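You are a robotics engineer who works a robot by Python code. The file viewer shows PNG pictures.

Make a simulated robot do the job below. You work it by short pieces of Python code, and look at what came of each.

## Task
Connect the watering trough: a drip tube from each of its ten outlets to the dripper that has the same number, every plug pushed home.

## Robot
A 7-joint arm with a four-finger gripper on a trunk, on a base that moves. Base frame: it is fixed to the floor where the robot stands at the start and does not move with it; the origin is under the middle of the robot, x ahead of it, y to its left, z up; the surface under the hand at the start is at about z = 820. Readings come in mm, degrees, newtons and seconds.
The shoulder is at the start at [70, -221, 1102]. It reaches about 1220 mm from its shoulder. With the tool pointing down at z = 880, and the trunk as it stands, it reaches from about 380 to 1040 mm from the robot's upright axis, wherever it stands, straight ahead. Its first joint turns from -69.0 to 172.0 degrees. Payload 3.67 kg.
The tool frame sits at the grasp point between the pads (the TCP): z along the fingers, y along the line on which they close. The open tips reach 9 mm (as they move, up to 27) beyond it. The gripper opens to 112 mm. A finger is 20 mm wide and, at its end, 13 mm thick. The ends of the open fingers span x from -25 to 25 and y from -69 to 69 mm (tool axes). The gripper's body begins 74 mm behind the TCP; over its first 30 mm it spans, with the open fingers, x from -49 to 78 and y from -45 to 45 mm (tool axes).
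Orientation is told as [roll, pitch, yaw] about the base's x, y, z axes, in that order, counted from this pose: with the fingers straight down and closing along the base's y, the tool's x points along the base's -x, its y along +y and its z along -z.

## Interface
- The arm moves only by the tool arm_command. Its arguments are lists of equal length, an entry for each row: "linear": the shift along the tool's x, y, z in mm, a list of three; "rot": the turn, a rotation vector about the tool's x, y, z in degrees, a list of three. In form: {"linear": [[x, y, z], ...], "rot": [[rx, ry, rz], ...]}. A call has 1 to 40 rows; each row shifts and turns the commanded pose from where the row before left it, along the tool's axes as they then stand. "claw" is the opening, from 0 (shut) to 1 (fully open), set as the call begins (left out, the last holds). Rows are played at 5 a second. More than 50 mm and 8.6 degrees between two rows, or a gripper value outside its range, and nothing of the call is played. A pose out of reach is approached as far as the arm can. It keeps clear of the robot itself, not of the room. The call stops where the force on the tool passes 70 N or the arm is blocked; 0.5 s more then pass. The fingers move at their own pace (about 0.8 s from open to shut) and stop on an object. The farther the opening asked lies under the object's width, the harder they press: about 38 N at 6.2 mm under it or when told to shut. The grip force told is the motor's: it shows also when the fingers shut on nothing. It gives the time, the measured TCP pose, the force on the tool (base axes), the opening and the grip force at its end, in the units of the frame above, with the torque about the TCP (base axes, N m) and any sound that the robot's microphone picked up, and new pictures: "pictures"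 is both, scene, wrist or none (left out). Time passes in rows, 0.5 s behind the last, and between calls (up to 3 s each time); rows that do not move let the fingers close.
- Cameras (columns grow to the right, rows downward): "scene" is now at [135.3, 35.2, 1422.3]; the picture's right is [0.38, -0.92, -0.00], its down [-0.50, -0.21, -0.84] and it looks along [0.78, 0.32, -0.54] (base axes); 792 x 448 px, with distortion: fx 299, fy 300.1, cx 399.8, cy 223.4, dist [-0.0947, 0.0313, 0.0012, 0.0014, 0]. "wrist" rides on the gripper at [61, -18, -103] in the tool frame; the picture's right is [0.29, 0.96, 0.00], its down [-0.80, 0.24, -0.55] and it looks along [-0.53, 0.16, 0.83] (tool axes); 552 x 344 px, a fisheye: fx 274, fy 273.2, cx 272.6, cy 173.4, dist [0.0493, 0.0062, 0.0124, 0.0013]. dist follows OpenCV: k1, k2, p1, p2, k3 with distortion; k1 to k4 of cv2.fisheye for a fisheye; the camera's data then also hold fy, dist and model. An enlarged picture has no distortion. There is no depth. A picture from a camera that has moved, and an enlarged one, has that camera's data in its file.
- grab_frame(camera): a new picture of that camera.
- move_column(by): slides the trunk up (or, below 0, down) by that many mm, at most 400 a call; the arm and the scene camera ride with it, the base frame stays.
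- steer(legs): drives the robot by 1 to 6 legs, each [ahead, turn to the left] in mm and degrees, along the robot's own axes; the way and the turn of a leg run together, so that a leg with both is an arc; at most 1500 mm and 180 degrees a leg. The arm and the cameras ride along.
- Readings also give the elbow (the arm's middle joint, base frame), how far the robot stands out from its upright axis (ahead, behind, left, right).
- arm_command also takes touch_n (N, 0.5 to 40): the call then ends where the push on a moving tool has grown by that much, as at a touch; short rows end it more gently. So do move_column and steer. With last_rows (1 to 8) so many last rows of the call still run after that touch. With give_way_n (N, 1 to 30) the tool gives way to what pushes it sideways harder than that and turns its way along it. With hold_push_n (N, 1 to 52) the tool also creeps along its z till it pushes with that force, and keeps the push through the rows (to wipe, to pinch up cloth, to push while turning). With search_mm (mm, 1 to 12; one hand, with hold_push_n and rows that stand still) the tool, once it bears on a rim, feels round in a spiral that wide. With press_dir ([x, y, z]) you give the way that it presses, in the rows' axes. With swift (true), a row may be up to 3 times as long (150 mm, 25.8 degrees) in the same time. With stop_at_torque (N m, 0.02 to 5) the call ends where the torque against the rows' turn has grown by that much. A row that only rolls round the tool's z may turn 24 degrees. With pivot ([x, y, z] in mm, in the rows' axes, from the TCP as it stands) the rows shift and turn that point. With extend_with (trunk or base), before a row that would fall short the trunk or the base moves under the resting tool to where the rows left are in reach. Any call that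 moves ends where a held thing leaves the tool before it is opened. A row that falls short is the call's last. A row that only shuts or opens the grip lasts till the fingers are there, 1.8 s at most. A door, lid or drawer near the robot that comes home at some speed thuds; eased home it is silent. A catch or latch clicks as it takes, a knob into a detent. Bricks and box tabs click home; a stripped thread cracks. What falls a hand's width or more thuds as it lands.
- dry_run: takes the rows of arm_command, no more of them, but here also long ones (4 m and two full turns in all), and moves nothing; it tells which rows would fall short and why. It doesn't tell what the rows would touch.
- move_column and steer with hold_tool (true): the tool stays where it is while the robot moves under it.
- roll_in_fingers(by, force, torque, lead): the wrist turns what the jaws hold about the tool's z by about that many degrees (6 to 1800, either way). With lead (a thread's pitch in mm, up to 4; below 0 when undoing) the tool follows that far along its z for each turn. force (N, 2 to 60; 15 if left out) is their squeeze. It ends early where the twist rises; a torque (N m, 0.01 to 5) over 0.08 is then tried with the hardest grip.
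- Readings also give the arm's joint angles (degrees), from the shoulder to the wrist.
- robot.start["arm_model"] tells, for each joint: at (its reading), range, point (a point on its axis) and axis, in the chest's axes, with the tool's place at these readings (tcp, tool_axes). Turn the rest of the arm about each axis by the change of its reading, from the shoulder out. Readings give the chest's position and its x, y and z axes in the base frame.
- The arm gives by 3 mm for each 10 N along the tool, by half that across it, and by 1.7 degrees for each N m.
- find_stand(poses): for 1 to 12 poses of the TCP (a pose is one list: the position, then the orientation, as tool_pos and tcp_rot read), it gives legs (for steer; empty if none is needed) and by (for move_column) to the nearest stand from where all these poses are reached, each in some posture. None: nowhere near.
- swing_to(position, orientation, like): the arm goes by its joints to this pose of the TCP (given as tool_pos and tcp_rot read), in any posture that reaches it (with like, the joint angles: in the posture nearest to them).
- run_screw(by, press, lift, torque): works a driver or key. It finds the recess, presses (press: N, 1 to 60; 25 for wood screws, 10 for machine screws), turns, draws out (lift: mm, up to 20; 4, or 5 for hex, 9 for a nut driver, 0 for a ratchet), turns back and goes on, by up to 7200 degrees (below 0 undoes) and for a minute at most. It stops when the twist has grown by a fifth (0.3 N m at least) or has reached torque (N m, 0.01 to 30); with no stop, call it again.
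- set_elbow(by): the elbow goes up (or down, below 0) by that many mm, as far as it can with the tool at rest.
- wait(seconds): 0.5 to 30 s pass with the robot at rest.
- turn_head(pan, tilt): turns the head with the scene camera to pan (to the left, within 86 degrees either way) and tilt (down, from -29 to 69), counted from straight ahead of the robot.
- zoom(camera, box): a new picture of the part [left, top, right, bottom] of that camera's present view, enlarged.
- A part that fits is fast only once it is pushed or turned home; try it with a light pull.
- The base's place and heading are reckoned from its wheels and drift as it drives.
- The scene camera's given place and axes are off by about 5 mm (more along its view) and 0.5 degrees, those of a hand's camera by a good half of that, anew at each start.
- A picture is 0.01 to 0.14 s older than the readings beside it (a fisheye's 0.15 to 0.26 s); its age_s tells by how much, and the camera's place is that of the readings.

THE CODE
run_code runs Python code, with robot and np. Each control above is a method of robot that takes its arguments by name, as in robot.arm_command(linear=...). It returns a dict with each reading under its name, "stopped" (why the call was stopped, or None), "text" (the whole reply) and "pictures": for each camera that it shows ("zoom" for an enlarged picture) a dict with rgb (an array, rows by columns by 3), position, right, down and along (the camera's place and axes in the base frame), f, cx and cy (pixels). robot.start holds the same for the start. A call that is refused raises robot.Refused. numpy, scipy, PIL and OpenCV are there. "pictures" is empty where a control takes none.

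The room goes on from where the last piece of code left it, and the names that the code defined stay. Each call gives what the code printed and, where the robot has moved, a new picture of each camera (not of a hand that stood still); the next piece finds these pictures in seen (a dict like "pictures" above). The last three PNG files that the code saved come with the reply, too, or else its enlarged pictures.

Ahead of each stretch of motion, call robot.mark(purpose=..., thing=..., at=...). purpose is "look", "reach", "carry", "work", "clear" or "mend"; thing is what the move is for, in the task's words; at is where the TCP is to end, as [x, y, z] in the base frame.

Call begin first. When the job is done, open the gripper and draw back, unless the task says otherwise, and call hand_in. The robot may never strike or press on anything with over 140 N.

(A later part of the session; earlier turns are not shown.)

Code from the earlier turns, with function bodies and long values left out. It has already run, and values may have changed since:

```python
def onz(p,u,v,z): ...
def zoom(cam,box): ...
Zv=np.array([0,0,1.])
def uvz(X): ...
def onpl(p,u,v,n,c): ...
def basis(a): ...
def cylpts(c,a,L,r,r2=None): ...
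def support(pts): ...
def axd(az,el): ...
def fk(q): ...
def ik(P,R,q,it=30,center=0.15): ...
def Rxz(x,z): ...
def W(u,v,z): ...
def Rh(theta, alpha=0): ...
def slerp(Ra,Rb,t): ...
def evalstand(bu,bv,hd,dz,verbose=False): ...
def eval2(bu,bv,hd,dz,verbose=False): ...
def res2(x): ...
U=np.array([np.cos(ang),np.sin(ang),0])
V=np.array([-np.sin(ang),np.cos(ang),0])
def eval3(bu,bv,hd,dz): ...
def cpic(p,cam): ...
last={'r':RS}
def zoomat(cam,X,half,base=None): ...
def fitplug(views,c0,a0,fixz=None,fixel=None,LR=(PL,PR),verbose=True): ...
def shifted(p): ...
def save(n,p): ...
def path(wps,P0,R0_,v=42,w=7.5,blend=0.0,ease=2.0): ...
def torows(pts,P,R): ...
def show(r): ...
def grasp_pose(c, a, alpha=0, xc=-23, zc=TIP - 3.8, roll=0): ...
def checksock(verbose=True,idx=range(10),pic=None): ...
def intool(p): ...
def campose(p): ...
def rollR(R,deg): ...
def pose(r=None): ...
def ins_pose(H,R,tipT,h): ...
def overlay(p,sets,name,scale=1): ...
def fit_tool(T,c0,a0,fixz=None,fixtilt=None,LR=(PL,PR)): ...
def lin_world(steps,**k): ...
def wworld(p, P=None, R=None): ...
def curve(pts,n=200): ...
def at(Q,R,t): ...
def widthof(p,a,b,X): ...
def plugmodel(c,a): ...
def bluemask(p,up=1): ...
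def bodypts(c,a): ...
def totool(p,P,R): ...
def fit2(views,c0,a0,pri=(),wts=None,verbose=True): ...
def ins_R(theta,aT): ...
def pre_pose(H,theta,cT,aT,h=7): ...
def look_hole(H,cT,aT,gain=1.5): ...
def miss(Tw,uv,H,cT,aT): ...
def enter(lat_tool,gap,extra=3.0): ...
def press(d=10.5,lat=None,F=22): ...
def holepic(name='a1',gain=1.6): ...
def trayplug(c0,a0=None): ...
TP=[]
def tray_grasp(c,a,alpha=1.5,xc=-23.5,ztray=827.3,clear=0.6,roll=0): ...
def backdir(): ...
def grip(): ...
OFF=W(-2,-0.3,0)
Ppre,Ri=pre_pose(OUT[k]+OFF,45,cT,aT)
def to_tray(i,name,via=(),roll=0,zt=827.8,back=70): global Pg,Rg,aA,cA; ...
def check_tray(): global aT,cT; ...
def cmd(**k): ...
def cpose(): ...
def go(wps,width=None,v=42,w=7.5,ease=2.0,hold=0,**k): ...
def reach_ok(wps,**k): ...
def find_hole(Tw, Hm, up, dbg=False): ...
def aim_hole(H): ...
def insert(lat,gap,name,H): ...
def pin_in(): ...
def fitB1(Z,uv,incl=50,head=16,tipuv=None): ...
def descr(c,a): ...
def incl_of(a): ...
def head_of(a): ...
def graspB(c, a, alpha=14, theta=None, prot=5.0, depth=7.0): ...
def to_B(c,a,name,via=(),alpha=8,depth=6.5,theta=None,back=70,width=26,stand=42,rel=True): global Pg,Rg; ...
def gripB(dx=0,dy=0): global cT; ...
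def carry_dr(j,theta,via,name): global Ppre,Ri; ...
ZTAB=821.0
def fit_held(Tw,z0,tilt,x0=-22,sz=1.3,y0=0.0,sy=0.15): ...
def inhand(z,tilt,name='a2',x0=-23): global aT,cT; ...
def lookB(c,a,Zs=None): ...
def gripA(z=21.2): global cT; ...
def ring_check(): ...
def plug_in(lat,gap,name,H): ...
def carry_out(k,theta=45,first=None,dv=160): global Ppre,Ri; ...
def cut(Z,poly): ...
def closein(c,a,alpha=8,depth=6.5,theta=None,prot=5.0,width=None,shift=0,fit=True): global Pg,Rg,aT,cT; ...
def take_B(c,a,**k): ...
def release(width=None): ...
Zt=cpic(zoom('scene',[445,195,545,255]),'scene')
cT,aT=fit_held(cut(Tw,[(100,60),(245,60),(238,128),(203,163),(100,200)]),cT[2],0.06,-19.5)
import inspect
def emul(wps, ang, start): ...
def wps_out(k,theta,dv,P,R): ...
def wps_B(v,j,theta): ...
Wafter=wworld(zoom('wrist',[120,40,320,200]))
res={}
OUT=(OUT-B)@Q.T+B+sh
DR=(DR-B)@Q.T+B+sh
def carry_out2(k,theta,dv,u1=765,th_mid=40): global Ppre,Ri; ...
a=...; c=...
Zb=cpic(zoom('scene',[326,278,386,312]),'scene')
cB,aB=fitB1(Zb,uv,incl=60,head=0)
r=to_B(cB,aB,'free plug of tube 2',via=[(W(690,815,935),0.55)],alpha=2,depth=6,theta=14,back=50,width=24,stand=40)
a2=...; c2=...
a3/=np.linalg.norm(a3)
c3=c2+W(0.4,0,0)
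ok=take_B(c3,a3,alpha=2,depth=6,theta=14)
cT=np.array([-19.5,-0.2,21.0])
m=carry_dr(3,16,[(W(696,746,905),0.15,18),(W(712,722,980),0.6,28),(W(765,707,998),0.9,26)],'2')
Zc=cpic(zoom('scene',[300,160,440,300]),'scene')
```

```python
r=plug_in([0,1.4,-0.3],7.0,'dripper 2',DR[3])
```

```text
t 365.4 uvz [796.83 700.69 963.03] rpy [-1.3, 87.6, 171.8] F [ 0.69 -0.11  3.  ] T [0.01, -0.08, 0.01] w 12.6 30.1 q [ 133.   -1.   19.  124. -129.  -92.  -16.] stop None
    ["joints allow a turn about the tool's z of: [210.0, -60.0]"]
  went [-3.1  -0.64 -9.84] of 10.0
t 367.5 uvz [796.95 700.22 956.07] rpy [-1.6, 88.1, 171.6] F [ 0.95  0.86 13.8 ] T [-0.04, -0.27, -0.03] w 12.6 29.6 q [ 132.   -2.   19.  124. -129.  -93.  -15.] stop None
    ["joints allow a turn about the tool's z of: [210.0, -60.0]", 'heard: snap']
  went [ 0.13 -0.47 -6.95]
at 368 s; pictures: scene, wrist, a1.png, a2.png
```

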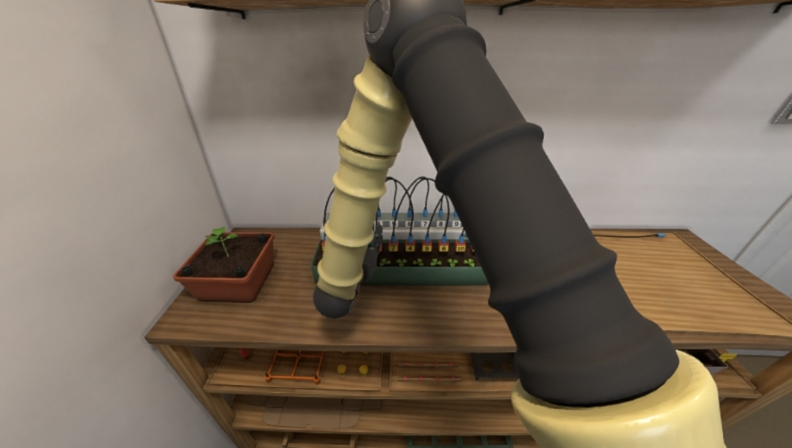

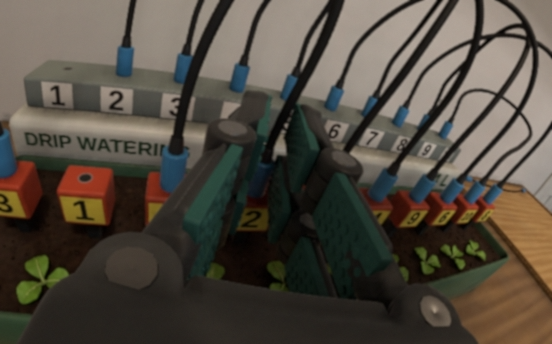

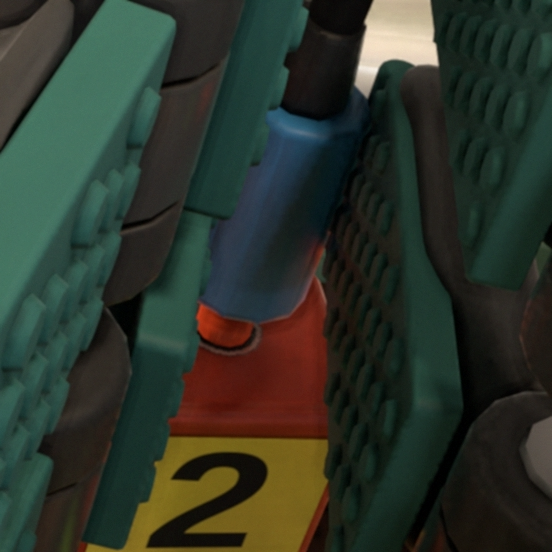

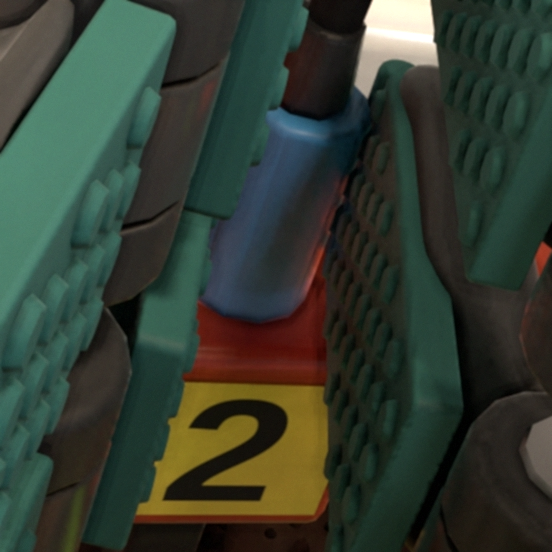

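```python
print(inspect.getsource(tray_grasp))
c,a,Z=trayplug(*TP[8]); TP[8]=(c,a)
Zt=cpic(zoom('scene',[520,205,600,250]),'scene'); save('a1',Zt['rgb'])
Zw_=cpic(zoom('scene',[215,205,325,267]),'scene'); save('a2',Zw_['rgb'])
save('a3',Wafter['rgb'])
```

```text
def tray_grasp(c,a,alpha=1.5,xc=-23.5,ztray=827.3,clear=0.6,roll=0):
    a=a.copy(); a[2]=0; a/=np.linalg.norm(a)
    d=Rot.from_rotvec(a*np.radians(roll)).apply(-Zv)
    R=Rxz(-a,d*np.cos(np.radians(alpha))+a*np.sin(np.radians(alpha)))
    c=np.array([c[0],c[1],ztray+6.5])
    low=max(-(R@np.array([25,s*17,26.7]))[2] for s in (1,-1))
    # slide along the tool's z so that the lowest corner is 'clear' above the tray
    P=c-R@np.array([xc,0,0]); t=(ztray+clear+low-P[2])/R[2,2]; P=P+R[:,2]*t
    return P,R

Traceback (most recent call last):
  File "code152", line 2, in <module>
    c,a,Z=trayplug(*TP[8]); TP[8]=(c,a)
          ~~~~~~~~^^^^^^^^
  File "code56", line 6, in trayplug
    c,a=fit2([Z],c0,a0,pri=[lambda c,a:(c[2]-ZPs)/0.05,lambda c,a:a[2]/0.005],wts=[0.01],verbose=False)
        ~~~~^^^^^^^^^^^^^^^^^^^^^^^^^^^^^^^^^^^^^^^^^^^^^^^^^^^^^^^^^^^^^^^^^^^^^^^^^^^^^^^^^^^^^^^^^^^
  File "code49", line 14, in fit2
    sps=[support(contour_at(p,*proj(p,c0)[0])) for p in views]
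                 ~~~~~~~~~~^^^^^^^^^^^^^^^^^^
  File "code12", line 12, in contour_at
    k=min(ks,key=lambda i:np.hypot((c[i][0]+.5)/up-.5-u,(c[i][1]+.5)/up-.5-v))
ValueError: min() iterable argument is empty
at 368 s; pictures: 738_zoom.png
```

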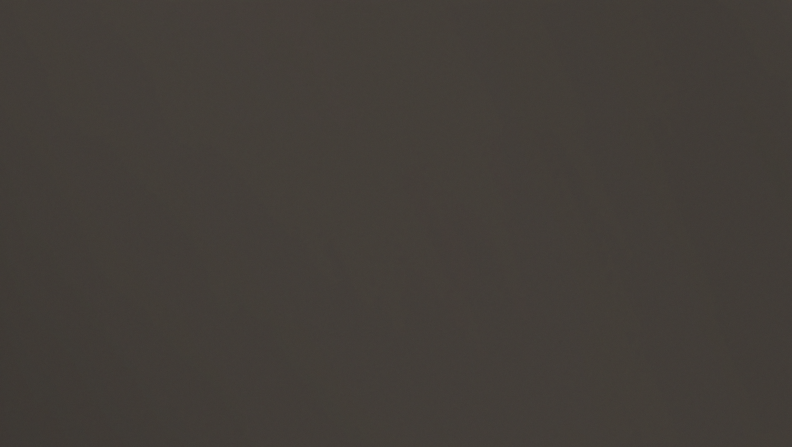

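```python
Zt=cpic(zoom('scene',[630,205,710,250]),'scene'); save('a1',Zt['rgb'])
Zw_=cpic(zoom('scene',[215,205,325,267]),'scene'); save('a2',Zw_['rgb'])
save('a3',Wafter['rgb'])
```

```text
at 368 s; pictures: a1.png, a2.png, a3.png
```

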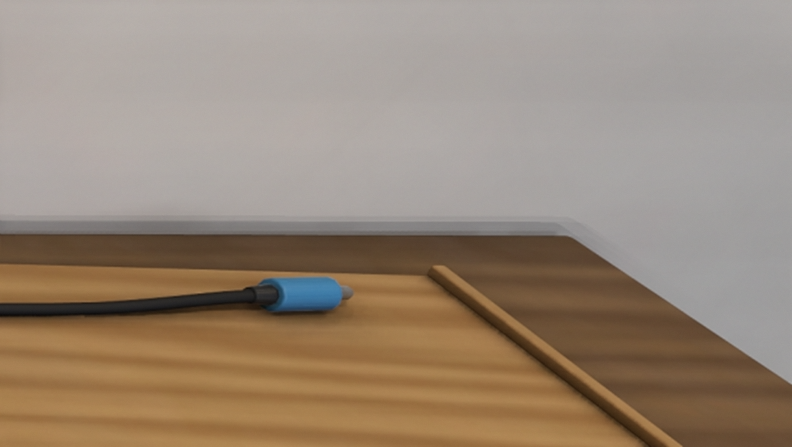

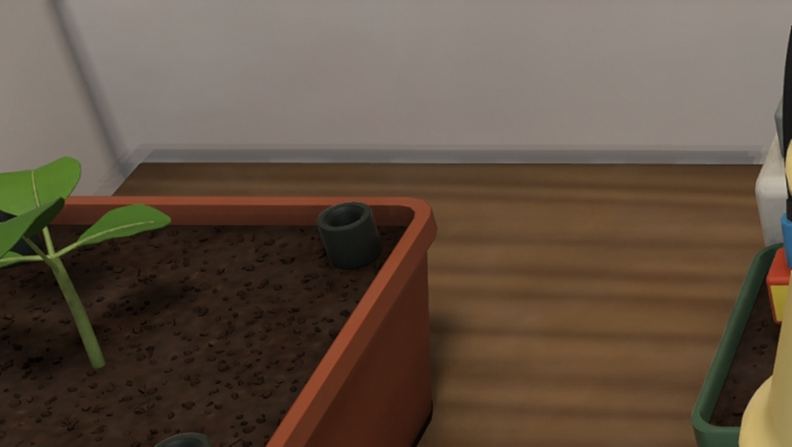

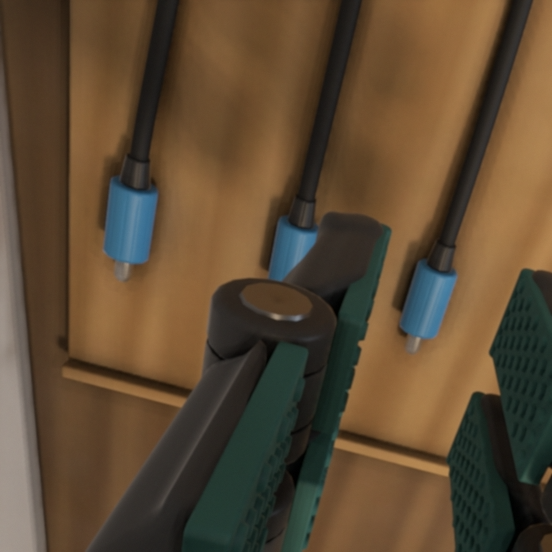

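```python
print([uvz(onz(Zt,*q,ZTAB)).round() for q in [(10,234),(560,236)]],[uvz(onz(Zw_,*q,ZTAB)).round() for q in [(150,162),(700,164)]])
print([uvz(onz(Wafter,*q,ZTAB)).round() for q in [(5,80),(22,280),(45,540)]], [uvz(onz(Wafter,*q,828.5)).round() for q in [(70,20),(69,340)]])
print(res['after',8][0]@U)
for roll in (-8,-6,6,8):
    P_,R_=tray_grasp(*TP[8],xc=-22.8,ztray=828.5,roll=roll)
    pts={'body':[(x,y,-74) for x in (-49,78) for y in (-45,45)],'body2':[(x,y,-150) for x in (-49,78) for y in (-48,48)],'ball':[(0,y,-221) for y in (-50,50)]}
    print(roll,uvz(P_),'plug in tool',R_.T@(np.r_[TP[8][0][:2],835]-P_),{k:round(max((P_+R_@np.array(p))@U for p in v)) for k,v in pts.items()})
```

```text
[array([1037., -217.,  821.]), array([1036., -435.,  821.])] [array([1046., 1242.,  821.]), array([1044.,  950.,  821.])]
[array([1040.,   68.,  821.]), array([1041.,  130.,  821.]), array([1042.,  256.,  821.])] [array([1018.,   47.,  828.]), array([1023.,  145.,  828.])]
1000.7201700264603
-8 [992.85  71.43 858.55] plug in tool [-22.8   -0.    24.38] {'body': 1033, 'body2': 1025, 'ball': 1011}
-6 [993.73  71.33 858.07] plug in tool [-22.8   0.   23.8] {'body': 1036, 'body2': 1031, 'ball': 1019}
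6 [998.54  70.73 858.07] plug in tool [-22.8  -0.   23.8] {'body': 1057, 'body2': 1067, 'ball': 1070}
8 [999.42  70.6  858.55] plug in tool [-22.8    0.    24.38] {'body': 1060, 'body2': 1073, 'ball': 1078}
at 368 s; pictures: none, as the robot has not moved
```

```python
az=np.radians(87); cA=TP[8][0]; aA=TP[8][1]; aG=U*np.cos(az)+V*np.sin(az)
Pg,Rg=tray_grasp(cA,aG,xc=-22.8,ztray=828.5,roll=-4.0,clear=0.4)
pts={'body':[(x,y,-74) for x in (-49,78) for y in (-45,45)],'body2':[(x,y,-150) for x in (-49,78) for y in (-48,48)],'ball':[(0,y,-221) for y in (-50,50)]}
print(uvz(Pg),Rg.T@(np.r_[cA[:2],835]-Pg),{k:round(max((Pg+Rg@np.array(p))@U for p in v)) for k,v in pts.items()})
P,R,h=backdir(); pre=Pg-Rg[:,2]*45-U*4
wps=[(P-h*70+Zv*14,R,22),(W(722,460,975),slerp(R,Rg,0.3)),(W(765,240,965),slerp(R,Rg,0.75)),(pre-U*40+Zv*25,Rg,36),(pre,Rg,16)]
if reach_ok(wps+[(Pg,Rg,14)]):
    robot.mark(purpose='clear',thing='seated plug',at=[float(a) for a in wps[0][0]])
    release(24)
    robot.mark(purpose='reach',thing='drip tube for outlet 1',at=[float(a) for a in Pg])
    r=go(wps,ease=2); print('aim',uvz(pre))
    Ww=wworld(zoom('wrist',[190,70,330,210]))
    c,a=fit2([Ww],cA,aA,pri=[lambda c,a:(c[2]-834.9)/0.05,lambda c,a:a[2]/0.005],wts=[0.01]); print(uvz(c),uvz(a)); overlay(Ww,plugmodel(c,a),'a1')
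    Zs_=cpic(zoom('scene',[290,165,510,290]),'scene'); save('a2',Zs_['rgb'])
```

```text
[996.27  70.98 857.36] [-22.8   -0.    23.02] {'body': 1038, 'body2': 1036, 'ball': 1030}
t 368.5 uvz [797.24 699.99 955.91] rpy [-1.6, 88.1, 171.6] F [ 0.07 -0.21  0.9 ] T [0.03, 0.0, 0.01] w 23.9 0.1 q [ 132.   -2.   19.  124. -129.  -93.  -15.] stop None
    ['mean force: [-0.11, 0.5, -0.07]', "joints allow a turn about the tool's z of: [210.0, -60.0]"]
t 375.6 uvz [987.1   71.   902.73] rpy [-4.2, -1.4, 95.9] F [ 0.43  0.14 -0.1 ] T [-0.01, 0.03, 0.0] w 23.9 0.0 q [145.  53. -11.  70. -36. -57. -91.] stop None
    ["joints allow a turn about the tool's z of: [310.0, -90.0]"]
aim [989.08  69.97 902.24]
fit [971.62 249.53 834.9 ] [-0.  1. -0.] shifts [-0.   0.  -1.8] cost 72.7
[998.6   95.38 834.9 ] [ 0.15  0.99 -0.  ]
at 376 s; pictures: scene, wrist, a1.png, a2.png
```

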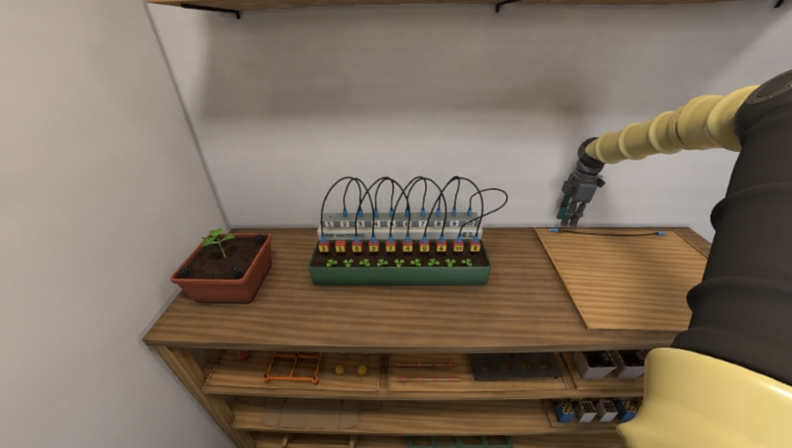

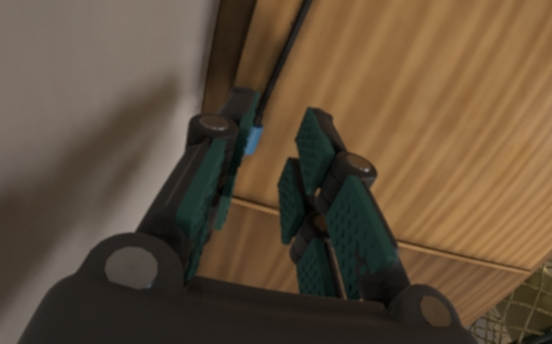

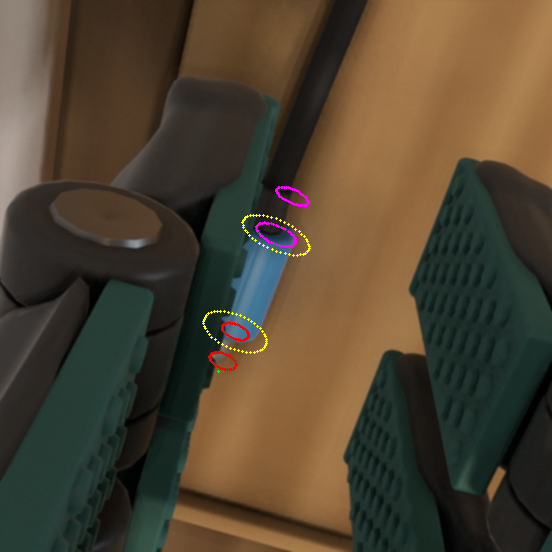

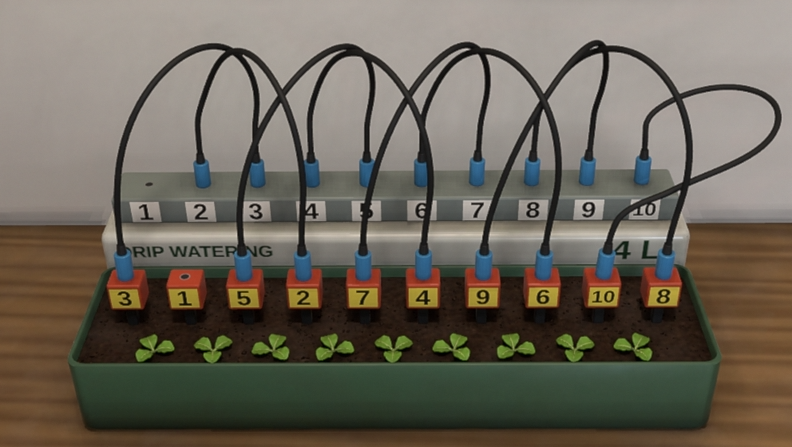

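```python
cA=W(1000.0,94.4,835.8)
Pg,Rg=tray_grasp(cA,aG,xc=-22.8,ztray=828.5,roll=-4.0,clear=0.5)
P,R=pose(); Pe,Re=cpose(); Pt_=Pe+(Pg-P)*1.0; Pt_=(Pt_+Pg)/2
r=go([(Pt_-Rg[:,2]*22,Rg,12),(Pt_,Rg,6)],ease=1.5,touch_n=8); print('aim',uvz(Pg))
Tw=check_tray()
```

```text
t 378.3 uvz [996.86  68.82 856.77] rpy [-4.1, -1.4, 95.9] F [ 0.22 -0.54  0.8 ] T [0.01, 0.06, 0.03] w 23.9 0.1 q [139.  54.  -8.  69. -35. -54. -92.] stop None
    ["joints allow a turn about the tool's z of: [310.0, -90.0]"]
aim [997.21  71.12 857.46]
fit [-25.44  -0.94  22.7 ] [-1.   -0.06  0.03] shifts [-0.    0.   -0.05] cost 8.7
expected [-25.16  -0.23  22.67]
at 378 s; pictures: scene, wrist, a2.png
```

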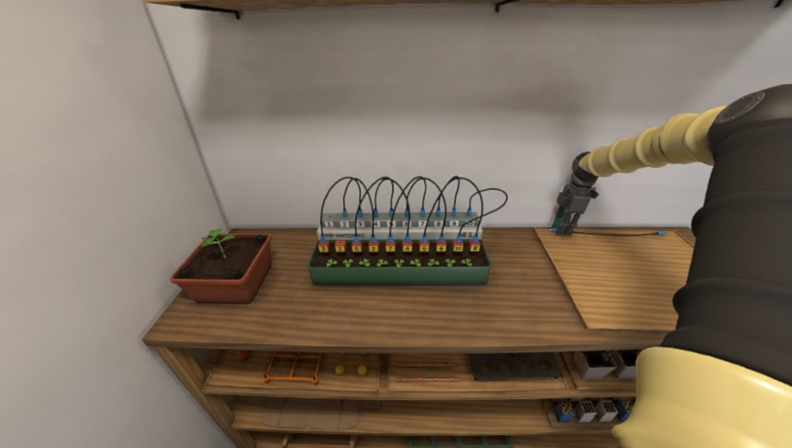

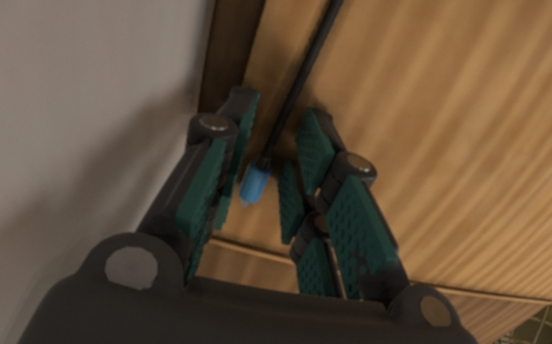

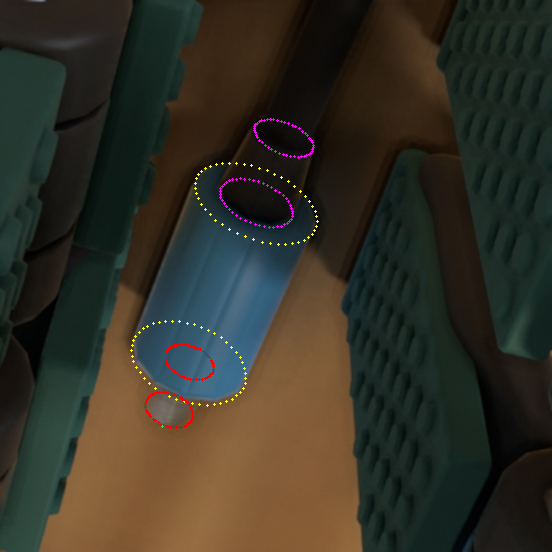

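```python
Tw=gripA(22.5)
```

```text
t 379.8 uvz [997.35  71.42 856.21] rpy [-4.0, -1.5, 95.9] F [-0.16 -0.38 -0.8 ] T [0.04, -0.01, 0.01] w 12.7 31.8 q [139.  53.  -8.  69. -35. -54. -92.] stop None
    ['mean force: [0.15, -0.05, 0.97]', "joints allow a turn about the tool's z of: [310.0, -90.0]"]
free y 0.29 dz -1.2 [-25.09   0.12  21.25] cost 2.7
at 380 s; pictures: scene, wrist, a2.png
```

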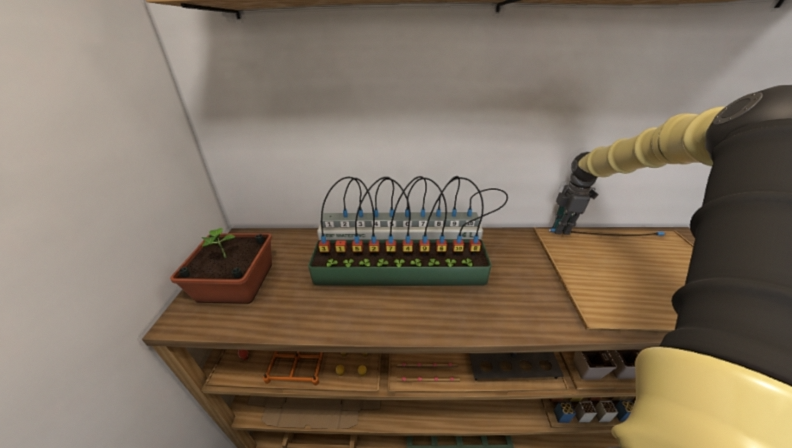

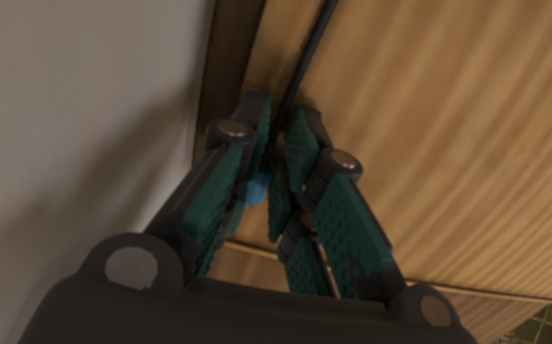

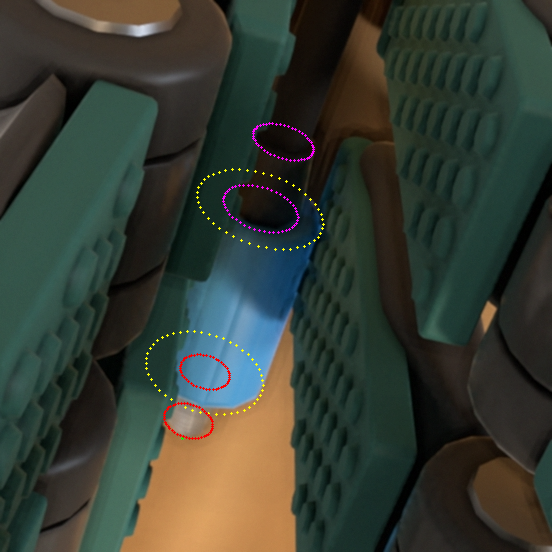

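```python
def carry_out3(k,theta,dv):
    global Ppre,Ri
    P,R=cpose(); vk=OUT[k]@V; Rc=rollR(Rh(35,-5),60)
    Ppre,Ri=pre_pose(OUT[k]+OFF+W(-0.5,0.3,0),theta,cT,aT,h=8); tn=np.tan(np.radians(theta))
    wps=[(P+Zv*35-U*10,R,22),(W(800,250,1110),slerp(R,Rc,0.42),46),(W(705,460,1190),slerp(R,Rc,0.8),46),(W(695,vk+dv-200,1190),slerp(R,Rc,0.97),46),(W(692,vk+dv-70,1185),Rc,44),(W(692,vk+dv,1150),Rc,26),
       (W(705,vk+dv-8,1090),rollR(Rh(35,-4),55),28),(W(775,vk+95,1030),rollR(Rh(theta,-2),38),32),(W(850,vk+45,1008),rollR(Ri,14),30),(Ppre+Zv*4,Ri,24),(Ppre,Ri,9)]
    pts=path(wps,P,R,42,8,ease=2.5); print(len(pts),'rows')
    if not reach_ok(wps,ease=2.5,w=8): return None
    lin,rot=torows(pts[1::2]+[pts[-1],(Ppre-Zv*20,Ri)],P,R); t=robot.dry_run(linear=lin,rot=rot)['text']; print(t[:300])
    if 'every row is in reach' not in t: return None
    robot.mark(purpose='carry',thing='drip tube for outlet %d'%(k+1),at=[float(a) for a in Ppre])
    lin,rot=torows(pts,P,R)
    n1=len(lin) if len(lin)<=40 else len(lin)-4
    if n1>40: print('too long'); return None
    r=cmd(linear=lin[:n1],rot=rot[:n1])
    if r['stopped']: return None
    if n1<len(lin): r=go([(Ppre+Zv*4,Ri,20),(Ppre,Ri,9)],ease=1.5)
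    print('aim',uvz(Ppre))
    return aim_hole(OUT[k]+OFF)
m=carry_out3(0,36,122); print(m)
```

```text
41 rows
every row is in reach
t 390.4 uvz [ 856.74  873.93 1009.99] rpy [-84.1, 77.5, 68.6] F [-0.61 -0.01  0.3 ] T [0.0, -0.03, -0.03] w 12.7 31.6 q [ 126.  -12.   27.   90. -103.  -97.  -26.] stop None
    ["joints allow a turn about the tool's z of: [200.0, -140.0]"]
t 391.9 uvz [903.93 846.13 997.73] rpy [-3.5, 88.1, 149.7] F [-0.6  0.7  0.7] T [0.0, -0.02, 0.02] w 12.7 31.6 q [ 124.  -10.   24.   88. -106.  -93.  -38.] stop None
    ["joints allow a turn about the tool's z of: [220.0, -130.0]"]
aim [904.51 845.63 997.68]
hole px [203.63 428.21] score 0.26
hole [-53.91   1.87  25.48] gap 8.0 miss by picture [0.11 1.75 3.4 ] by model [0.05 0.11 1.59]
(array([0.11, 1.75, 3.4 ]), array([0.05, 0.11, 1.59]), np.float64(7.953584283762415))
at 392 s; pictures: scene, wrist, a1.png
```

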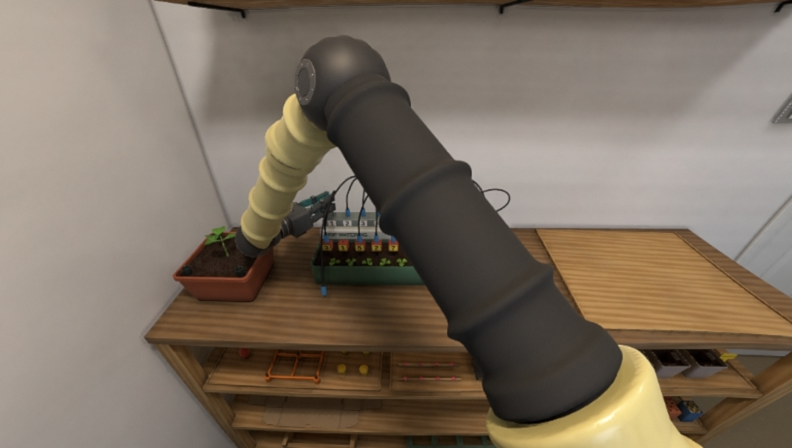

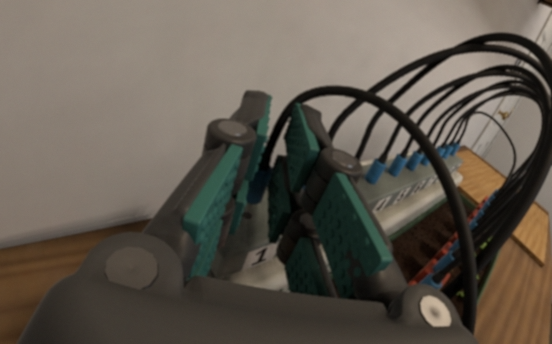

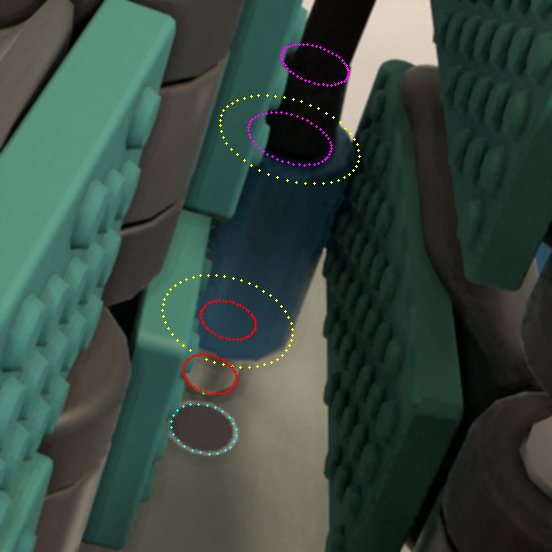

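```python
r=plug_in([0,1.2,1.0],7.6,'outlet 1',OUT[0])
```

```text
t 393.5 uvz [904.08 844.38 987.54] rpy [-6.9, 88.2, 146.2] F [0.68 1.11 2.6 ] T [0.03, -0.05, -0.01] w 12.7 31.6 q [ 123.  -11.   23.   88. -106.  -93.  -38.] stop None
    ["joints allow a turn about the tool's z of: [220.0, -130.0]"]
  went [  0.15  -1.75 -10.18] of 10.6
t 395.6 uvz [904.04 844.94 980.89] rpy [-11.6, 88.7, 141.6] F [ 0.47  1.04 11.1 ] T [-0.09, -0.19, 0.04] w 12.7 31.6 q [ 122.  -11.   23.   87. -106.  -94.  -37.] stop None
    ["joints allow a turn about the tool's z of: [220.0, -130.0]", 'heard: snap']
  went [-0.04  0.56 -6.65]
at 396 s; pictures: scene, wrist, a1.png, a2.png
```

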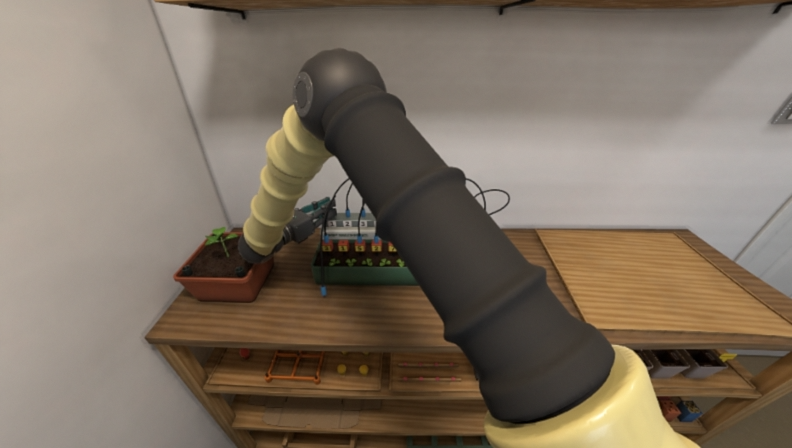

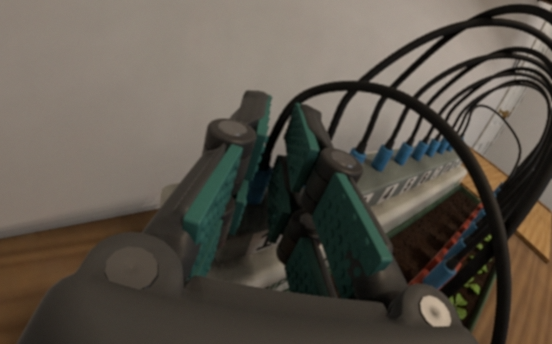

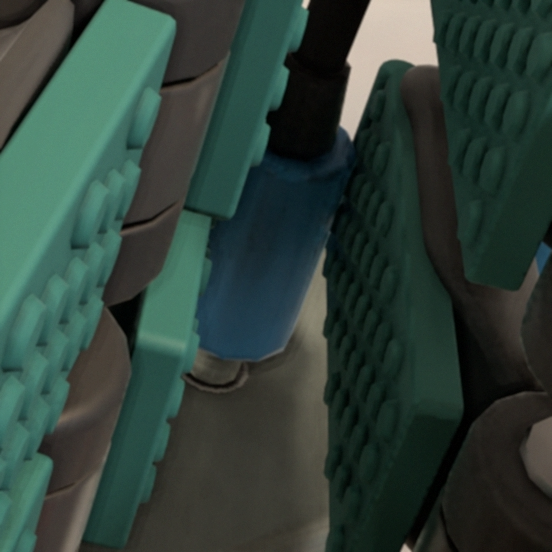

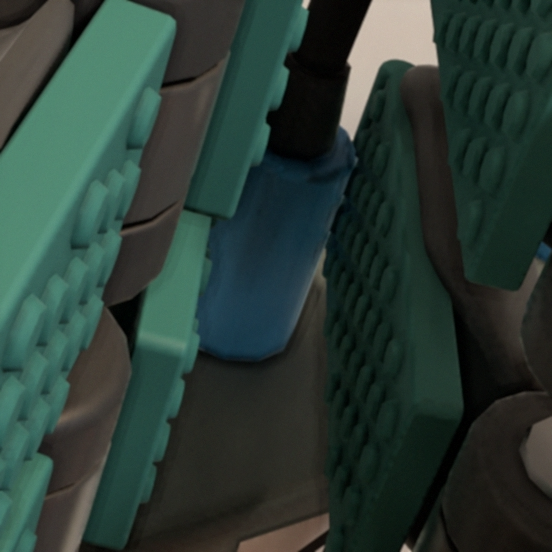

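```python
Zb=cpic(zoom('scene',[294,274,354,308]),'scene')
g=dict(Zb,rgb=np.clip(Zb['rgb']*1.6,0,255))
b=Zb['rgb'].astype(float); mk=(b[...,2]>b[...,0]+25); yy,xx=np.nonzero(mk); uv=(xx.mean(),yy.mean()); print(uv)
cB,aB=fitB1(Zb,uv,incl=62,head=10); overlay(g,plugmodel(cB,aB),'a1'); save('a2',g['rgb'])
Zc=cpic(zoom('scene',[220,170,440,310]),'scene'); save('a3',np.clip(Zc['rgb']*1.3,0,255))
def potclear(wps):
    P,R=cpose(); out=[]
    for p,Rr in path(wps,P,R,20,4,ease=2):
        ds=[]
        for zt,rad in ((-221,50),(-160,48),(-100,50)):
            b=uvz(p+Rr[:,2]*zt)
            d1=np.linalg.norm([max(674-b[0],b[0]-873,0),max(1000-b[1],0),max(b[2]-925,0)])-rad
            d2=np.linalg.norm([max(715-b[0],b[0]-835,0),max(1045-b[1],0),max(b[2]-990,0)])-rad
            ds.append(min(d1,d2))
        out.append(min(ds))
    return np.round(out)
Pg,Rg=graspB(cB,aB,alpha=2,depth=6,theta=14); P,R,h=backdir(); pre=Pg-Rg[:,2]*40
wps=[(P-h*55+Zv*12,R,22),(W(760,900,990),slerp(R,Rg,0.3),34),(W(680,870,935),slerp(R,Rg,0.75),34),(pre-Rg[:,2]*14,Rg,32),(pre,Rg,14)]
print(potclear(wps), reach_ok(wps))
```

```text
(np.float64(393.8949946425838), np.float64(220.14755854890555))
plug [720.76 832.99 840.29] incl 64.6 head -10.6 tip z 821.0
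grasp [712.15 838.8  865.85] pitch 25 in tool [-19.21   0.    19.79] lowest 827.9 max u 751.2 at z 872.0
[ 14.   9.   3.  15.  32.  43.  44.  49.  59.  73.  86.  98. 105. 106. 105.] True
at 396 s; pictures: scene, wrist, a1.png, a2.png, a3.png
```

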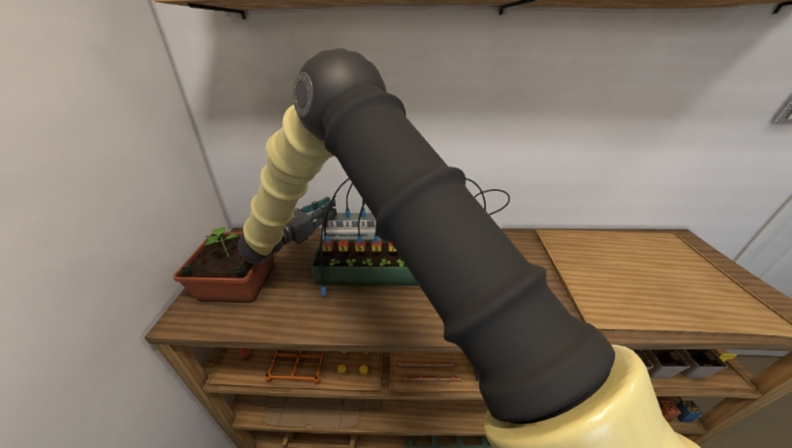

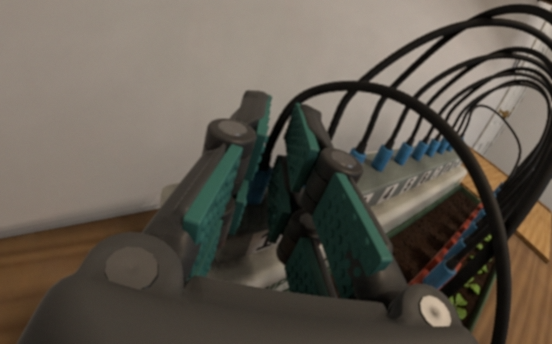

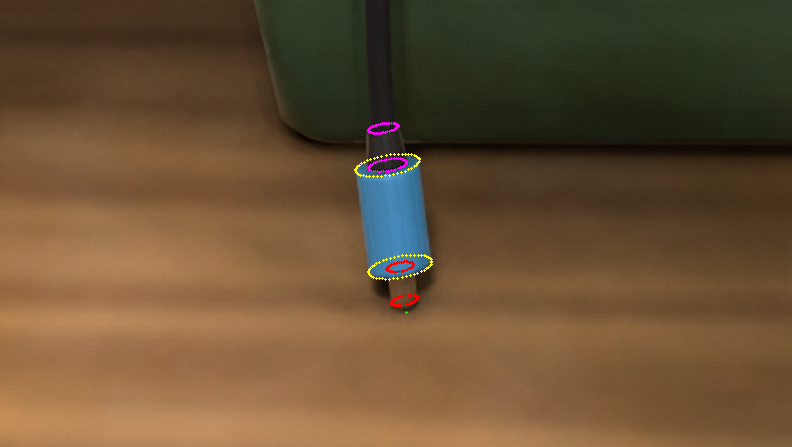

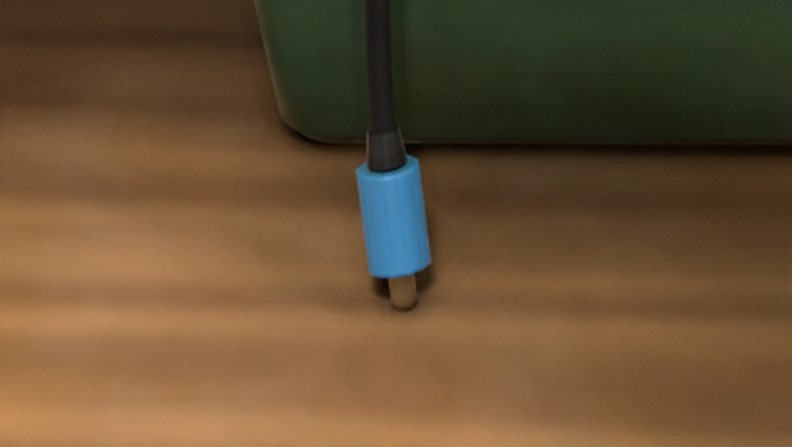

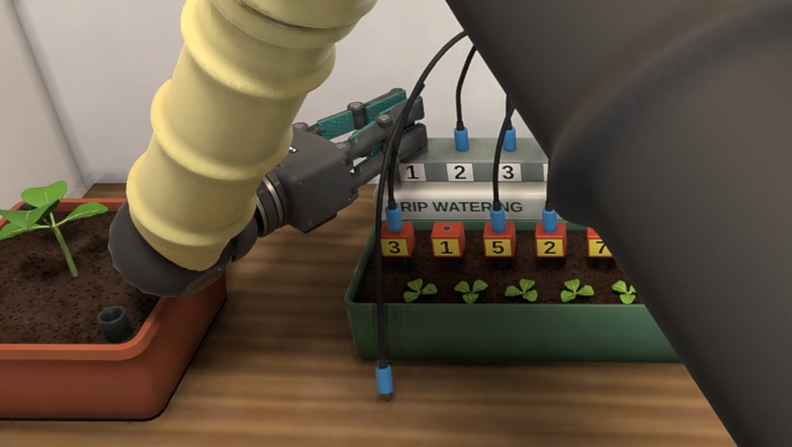

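```python
Pg,Rg=graspB(cB,aB,alpha=2,depth=6,theta=8); P,R,h=backdir(); pre=Pg-Rg[:,2]*40
wps=[(P-h*48+Zv*14,slerp(R,Rg,0.16),20),(W(770,895,992),slerp(R,Rg,0.42),32),(W(680,868,930),slerp(R,Rg,0.82),34),(pre-Rg[:,2]*14,Rg,32),(pre,Rg,14)]
pc=potclear(wps); print(pc)
if pc.min()>=12 and reach_ok(wps+[(Pg,Rg)]):
    robot.mark(purpose='clear',thing='seated plug',at=[float(x) for x in wps[0][0]])
    release(24)
    robot.mark(purpose='reach',thing='free plug of tube 1',at=[float(x) for x in Pg])
    r=go(wps,ease=2)
    c2,a2=lookB(cB,aB,Zb)
```

```text
grasp [711.91 836.98 866.11] pitch 26 in tool [-19.21   0.    19.79] lowest 828.9 max u 749.1 at z 873.0
[ 16.  17.  18.  30.  47.  56.  58.  59.  66.  78.  93. 109. 118. 120. 119.]
t 396.6 uvz [904.52 844.78 980.57] rpy [-10.3, 88.8, 142.7] F [-0.06 -0.4   0.5 ] T [-0.02, 0.01, 0.01] w 23.5 0.2 q [ 122.  -11.   23.   87. -106.  -94.  -37.] stop None
    ['mean force: [-0.46, 0.07, 0.28]', "joints allow a turn about the tool's z of: [220.0, -130.0]"]
t 399.8 uvz [675.23 842.96 881.83] rpy [15.6, 62.9, -161.9] F [-0.8  -0.58  0.2 ] T [-0.02, -0.02, 0.0] w 23.5 0.1 q [ 130.   -6.   36.  123. -116.  -80.  -29.] stop None
    ["joints allow a turn about the tool's z of: [230.0, -60.0]"]
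plug [713.48 833.06 841.37] incl 75.1 head -6.3 tip z 820.9
at 400 s; pictures: scene, wrist, a1.png
```

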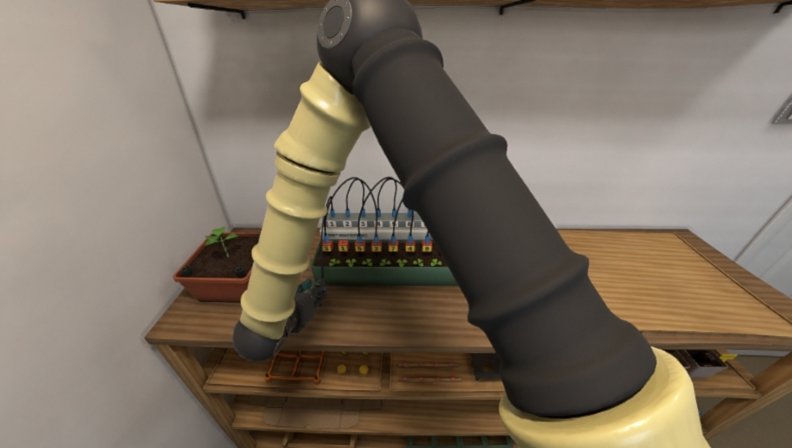

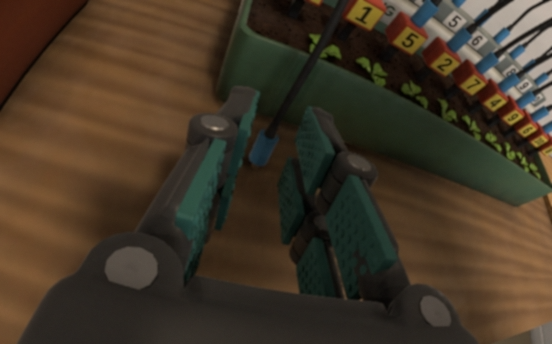

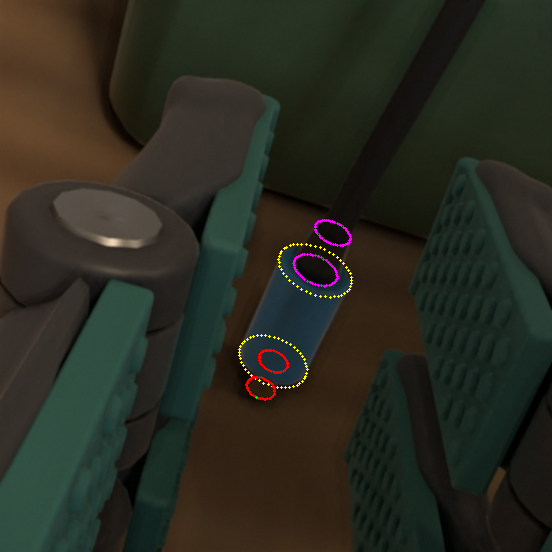

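```python
Zb2=cpic(zoom('scene',[294,274,354,308]),'scene'); g=dict(Zb2,rgb=np.clip(Zb2['rgb']*1.8,0,255)); overlay(g,plugmodel(cB,aB),'a1')
Ww=wworld(zoom('wrist',[225,110,305,190])); Wg=dict(Ww,rgb=np.clip(Ww['rgb']*2.5,0,255).astype(np.uint8)); save('a2',Wg['rgb'])
tab=[lambda c,a:((c+18.3*a)[2]-ZTAB-2.75)/0.7]
c1,a1=fit2([Wg],cB,aB,pri=tab,wts=[0.01]); descr(c1,a1)
for inc in (60,65,70):
    c,a=fit2([Wg],cB,aB,pri=tab+[lambda c,a:(a[2]+np.sin(np.radians(inc)))/0.002],wts=[0.01]); descr(c,a)
    if inc==65: overlay(Wg,plugmodel(c,a),'a3')
```

```text
fit [575.47 933.77 841.12] [-0.3  -0.06 -0.95] shifts [-0.    0.   -0.19] cost 5.4
plug [713.7  832.91 841.12] incl 72.4 head -1.9 tip z 820.9
fit [576.93 933.39 839.41] [-0.5  -0.02 -0.87] shifts [-0.    0.   -0.36] cost 6.9
plug [715.08 832.31 839.41] incl 60.0 head 6.5 tip z 820.8
fit [576.31 933.56 840.15] [-0.42 -0.04 -0.91] shifts [-0.    0.   -0.32] cost 6.0
plug [714.49 832.57 840.15] incl 65.0 head 4.1 tip z 820.8
fit [575.73 933.71 840.82] [-0.34 -0.05 -0.94] shifts [-0.    0.   -0.24] cost 5.5
plug [713.94 832.8  840.82] incl 70.0 head 0.5 tip z 820.9
at 400 s; pictures: a1.png, a2.png, a3.png
```

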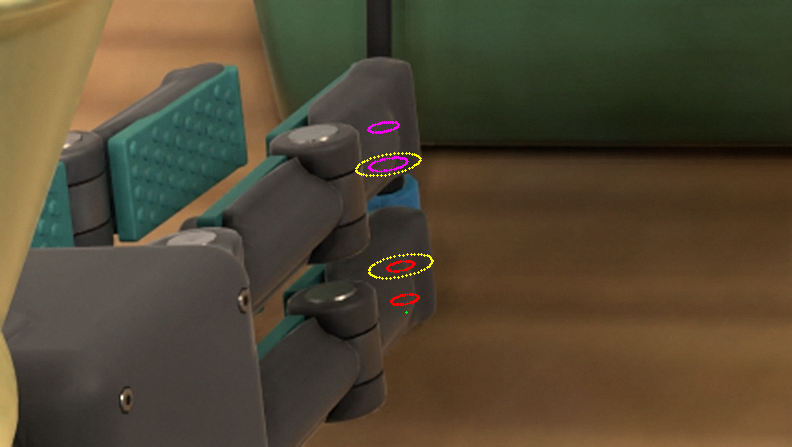

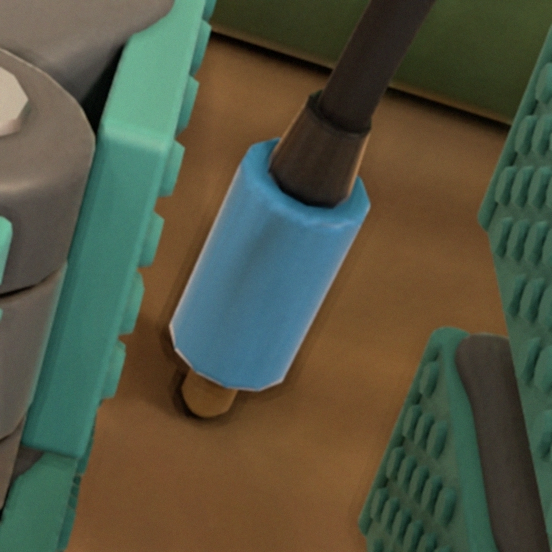

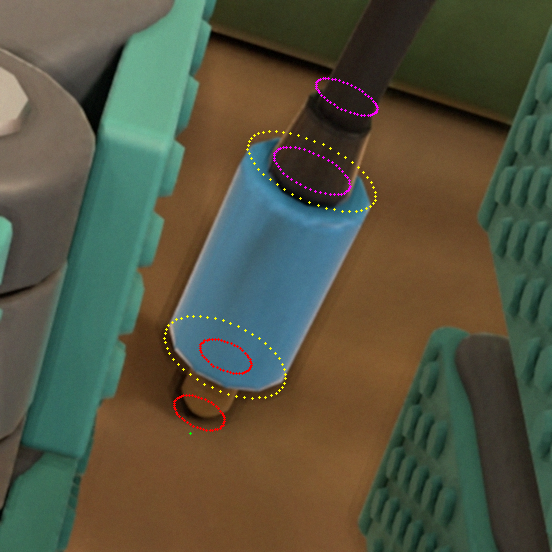

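```python
c,a=fit2([Wg],c1,a1,pri=tab+[lambda c,a:(a[2]+np.sin(np.radians(71)))/0.002],wts=[0.01]); descr(c,a)
Tw=closein(c,a,alpha=2,depth=6,theta=8,fit=False); print(last['r']['ft_force'])
Tg=dict(Tw,rgb=np.clip(Tw['rgb']*2.2,0,255).astype(np.uint8))
c0,a0=cT.copy(),aT.copy()
cT,aT=fit2([Tg],c0,a0,pri=[lambda c,a:(c[2]-c0[2])/0.8,lambda c,a:(a[2]-a0[2])/0.02],wts=[0.01]); overlay(Tg,plugmodel(cT,aT),'a1')
```

```text
fit [575.62 933.74 840.94] [-0.32 -0.05 -0.95] shifts [-0.    0.   -0.22] cost 5.5
plug [713.84 832.85 840.94] incl 71.0 head -0.4 tip z 820.9
grasp [702.4  835.41 865.91] pitch 21 in tool [-19.21  -0.    19.79] lowest 831.9 max u 739.3 at z 879.0
t 401.2 uvz [701.76 835.02 866.87] rpy [7.1, 69.2, -171.2] F [ 0.07 -0.21 -0.7 ] T [-0.03, 0.01, 0.04] w 23.5 0.1 q [ 126.   -7.   32.  121. -122.  -83.  -21.] stop None
    ["joints allow a turn about the tool's z of: [220.0, -50.0]"]
planned [-19.21  -0.    19.79] [-1.    0.    0.04]
[0.1, -0.2, -0.7]
fit [-20.15  -0.14  19.84] [-1.   -0.01  0.04] shifts [-0.   -0.   -0.37] cost 12.3
at 401 s; pictures: scene, wrist, a1.png
```

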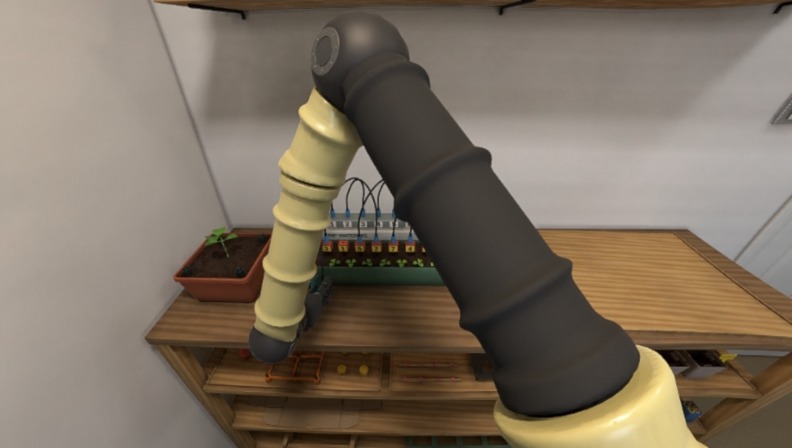

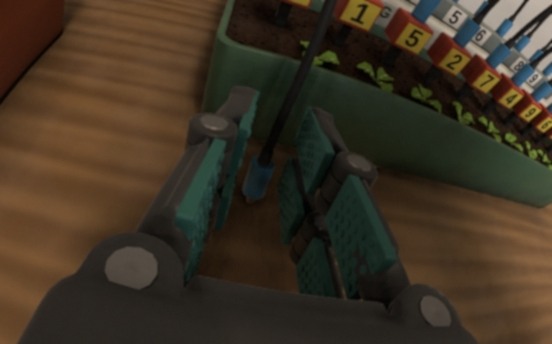

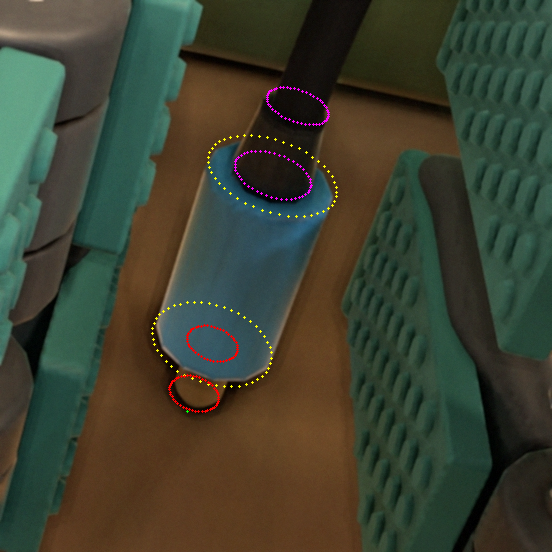

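```python
r=grip()
Tw=intool(zoom('wrist',[215,130,315,230])); Tg=dict(Tw,rgb=np.clip(Tw['rgb']*2.2,0,255).astype(np.uint8))
cf,af=fit_held(Tg,20.5,aT[2]/-aT[0],x0=-20.5)
d=cf-Tg['position']; cT=cf+d/d[2]*(20.8-cf[2]); cT[1]=-0.15; aT=af; print(cT,aT); overlay(Tg,plugmodel(cT,aT),'a2')
if 12<r['grip_width']<13.8:
    m=carry_dr(1,17,[(W(696,834,905),0.15,18),(W(712,818,985),0.6,28),(W(765,801,1000),0.9,26)],'1'); print(m)
```

```text
t 401.7 uvz [701.99 834.97 866.67] rpy [7.1, 69.2, -171.2] F [-0.4   0.06  0.6 ] T [-0.03, 0.01, 0.02] w 12.8 30.8 q [ 126.   -7.   32.  121. -122.  -83.  -21.] stop None
    ['mean force: [0.13, 0.01, 0.27]', "joints allow a turn about the tool's z of: [220.0, -50.0]"]
free y -0.30 dz 1.3 [-5.83 -0.12 21.79] cost 4.4
[-5.28 -0.15 20.8 ] [-1.    0.    0.04]
t 404.5 uvz [797.9  792.99 961.54] rpy [-0.5, 88.0, 171.8] F [-5.88  2.54  8.8 ] T [0.0, 0.04, 0.04] w 13.1 30.7 q [ 130.   -8.   24.  115. -121.  -91.  -20.] stop None
    ["joints allow a turn about the tool's z of: [210.0, -50.0]"]
aim [798.82 793.19 958.25]
hole px [211.63 331.26] score 0.02
hole [-36.66  -1.22  19.98] gap 10.3 miss by picture [-0.07 -1.07 -1.98] by model [ 0.03 -0.41  0.74]
(array([-0.07, -1.07, -1.98]), array([ 0.03, -0.41,  0.74]), np.float64(10.333715663445833))
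at 405 s; pictures: scene, wrist, a2.png, a1.png
```

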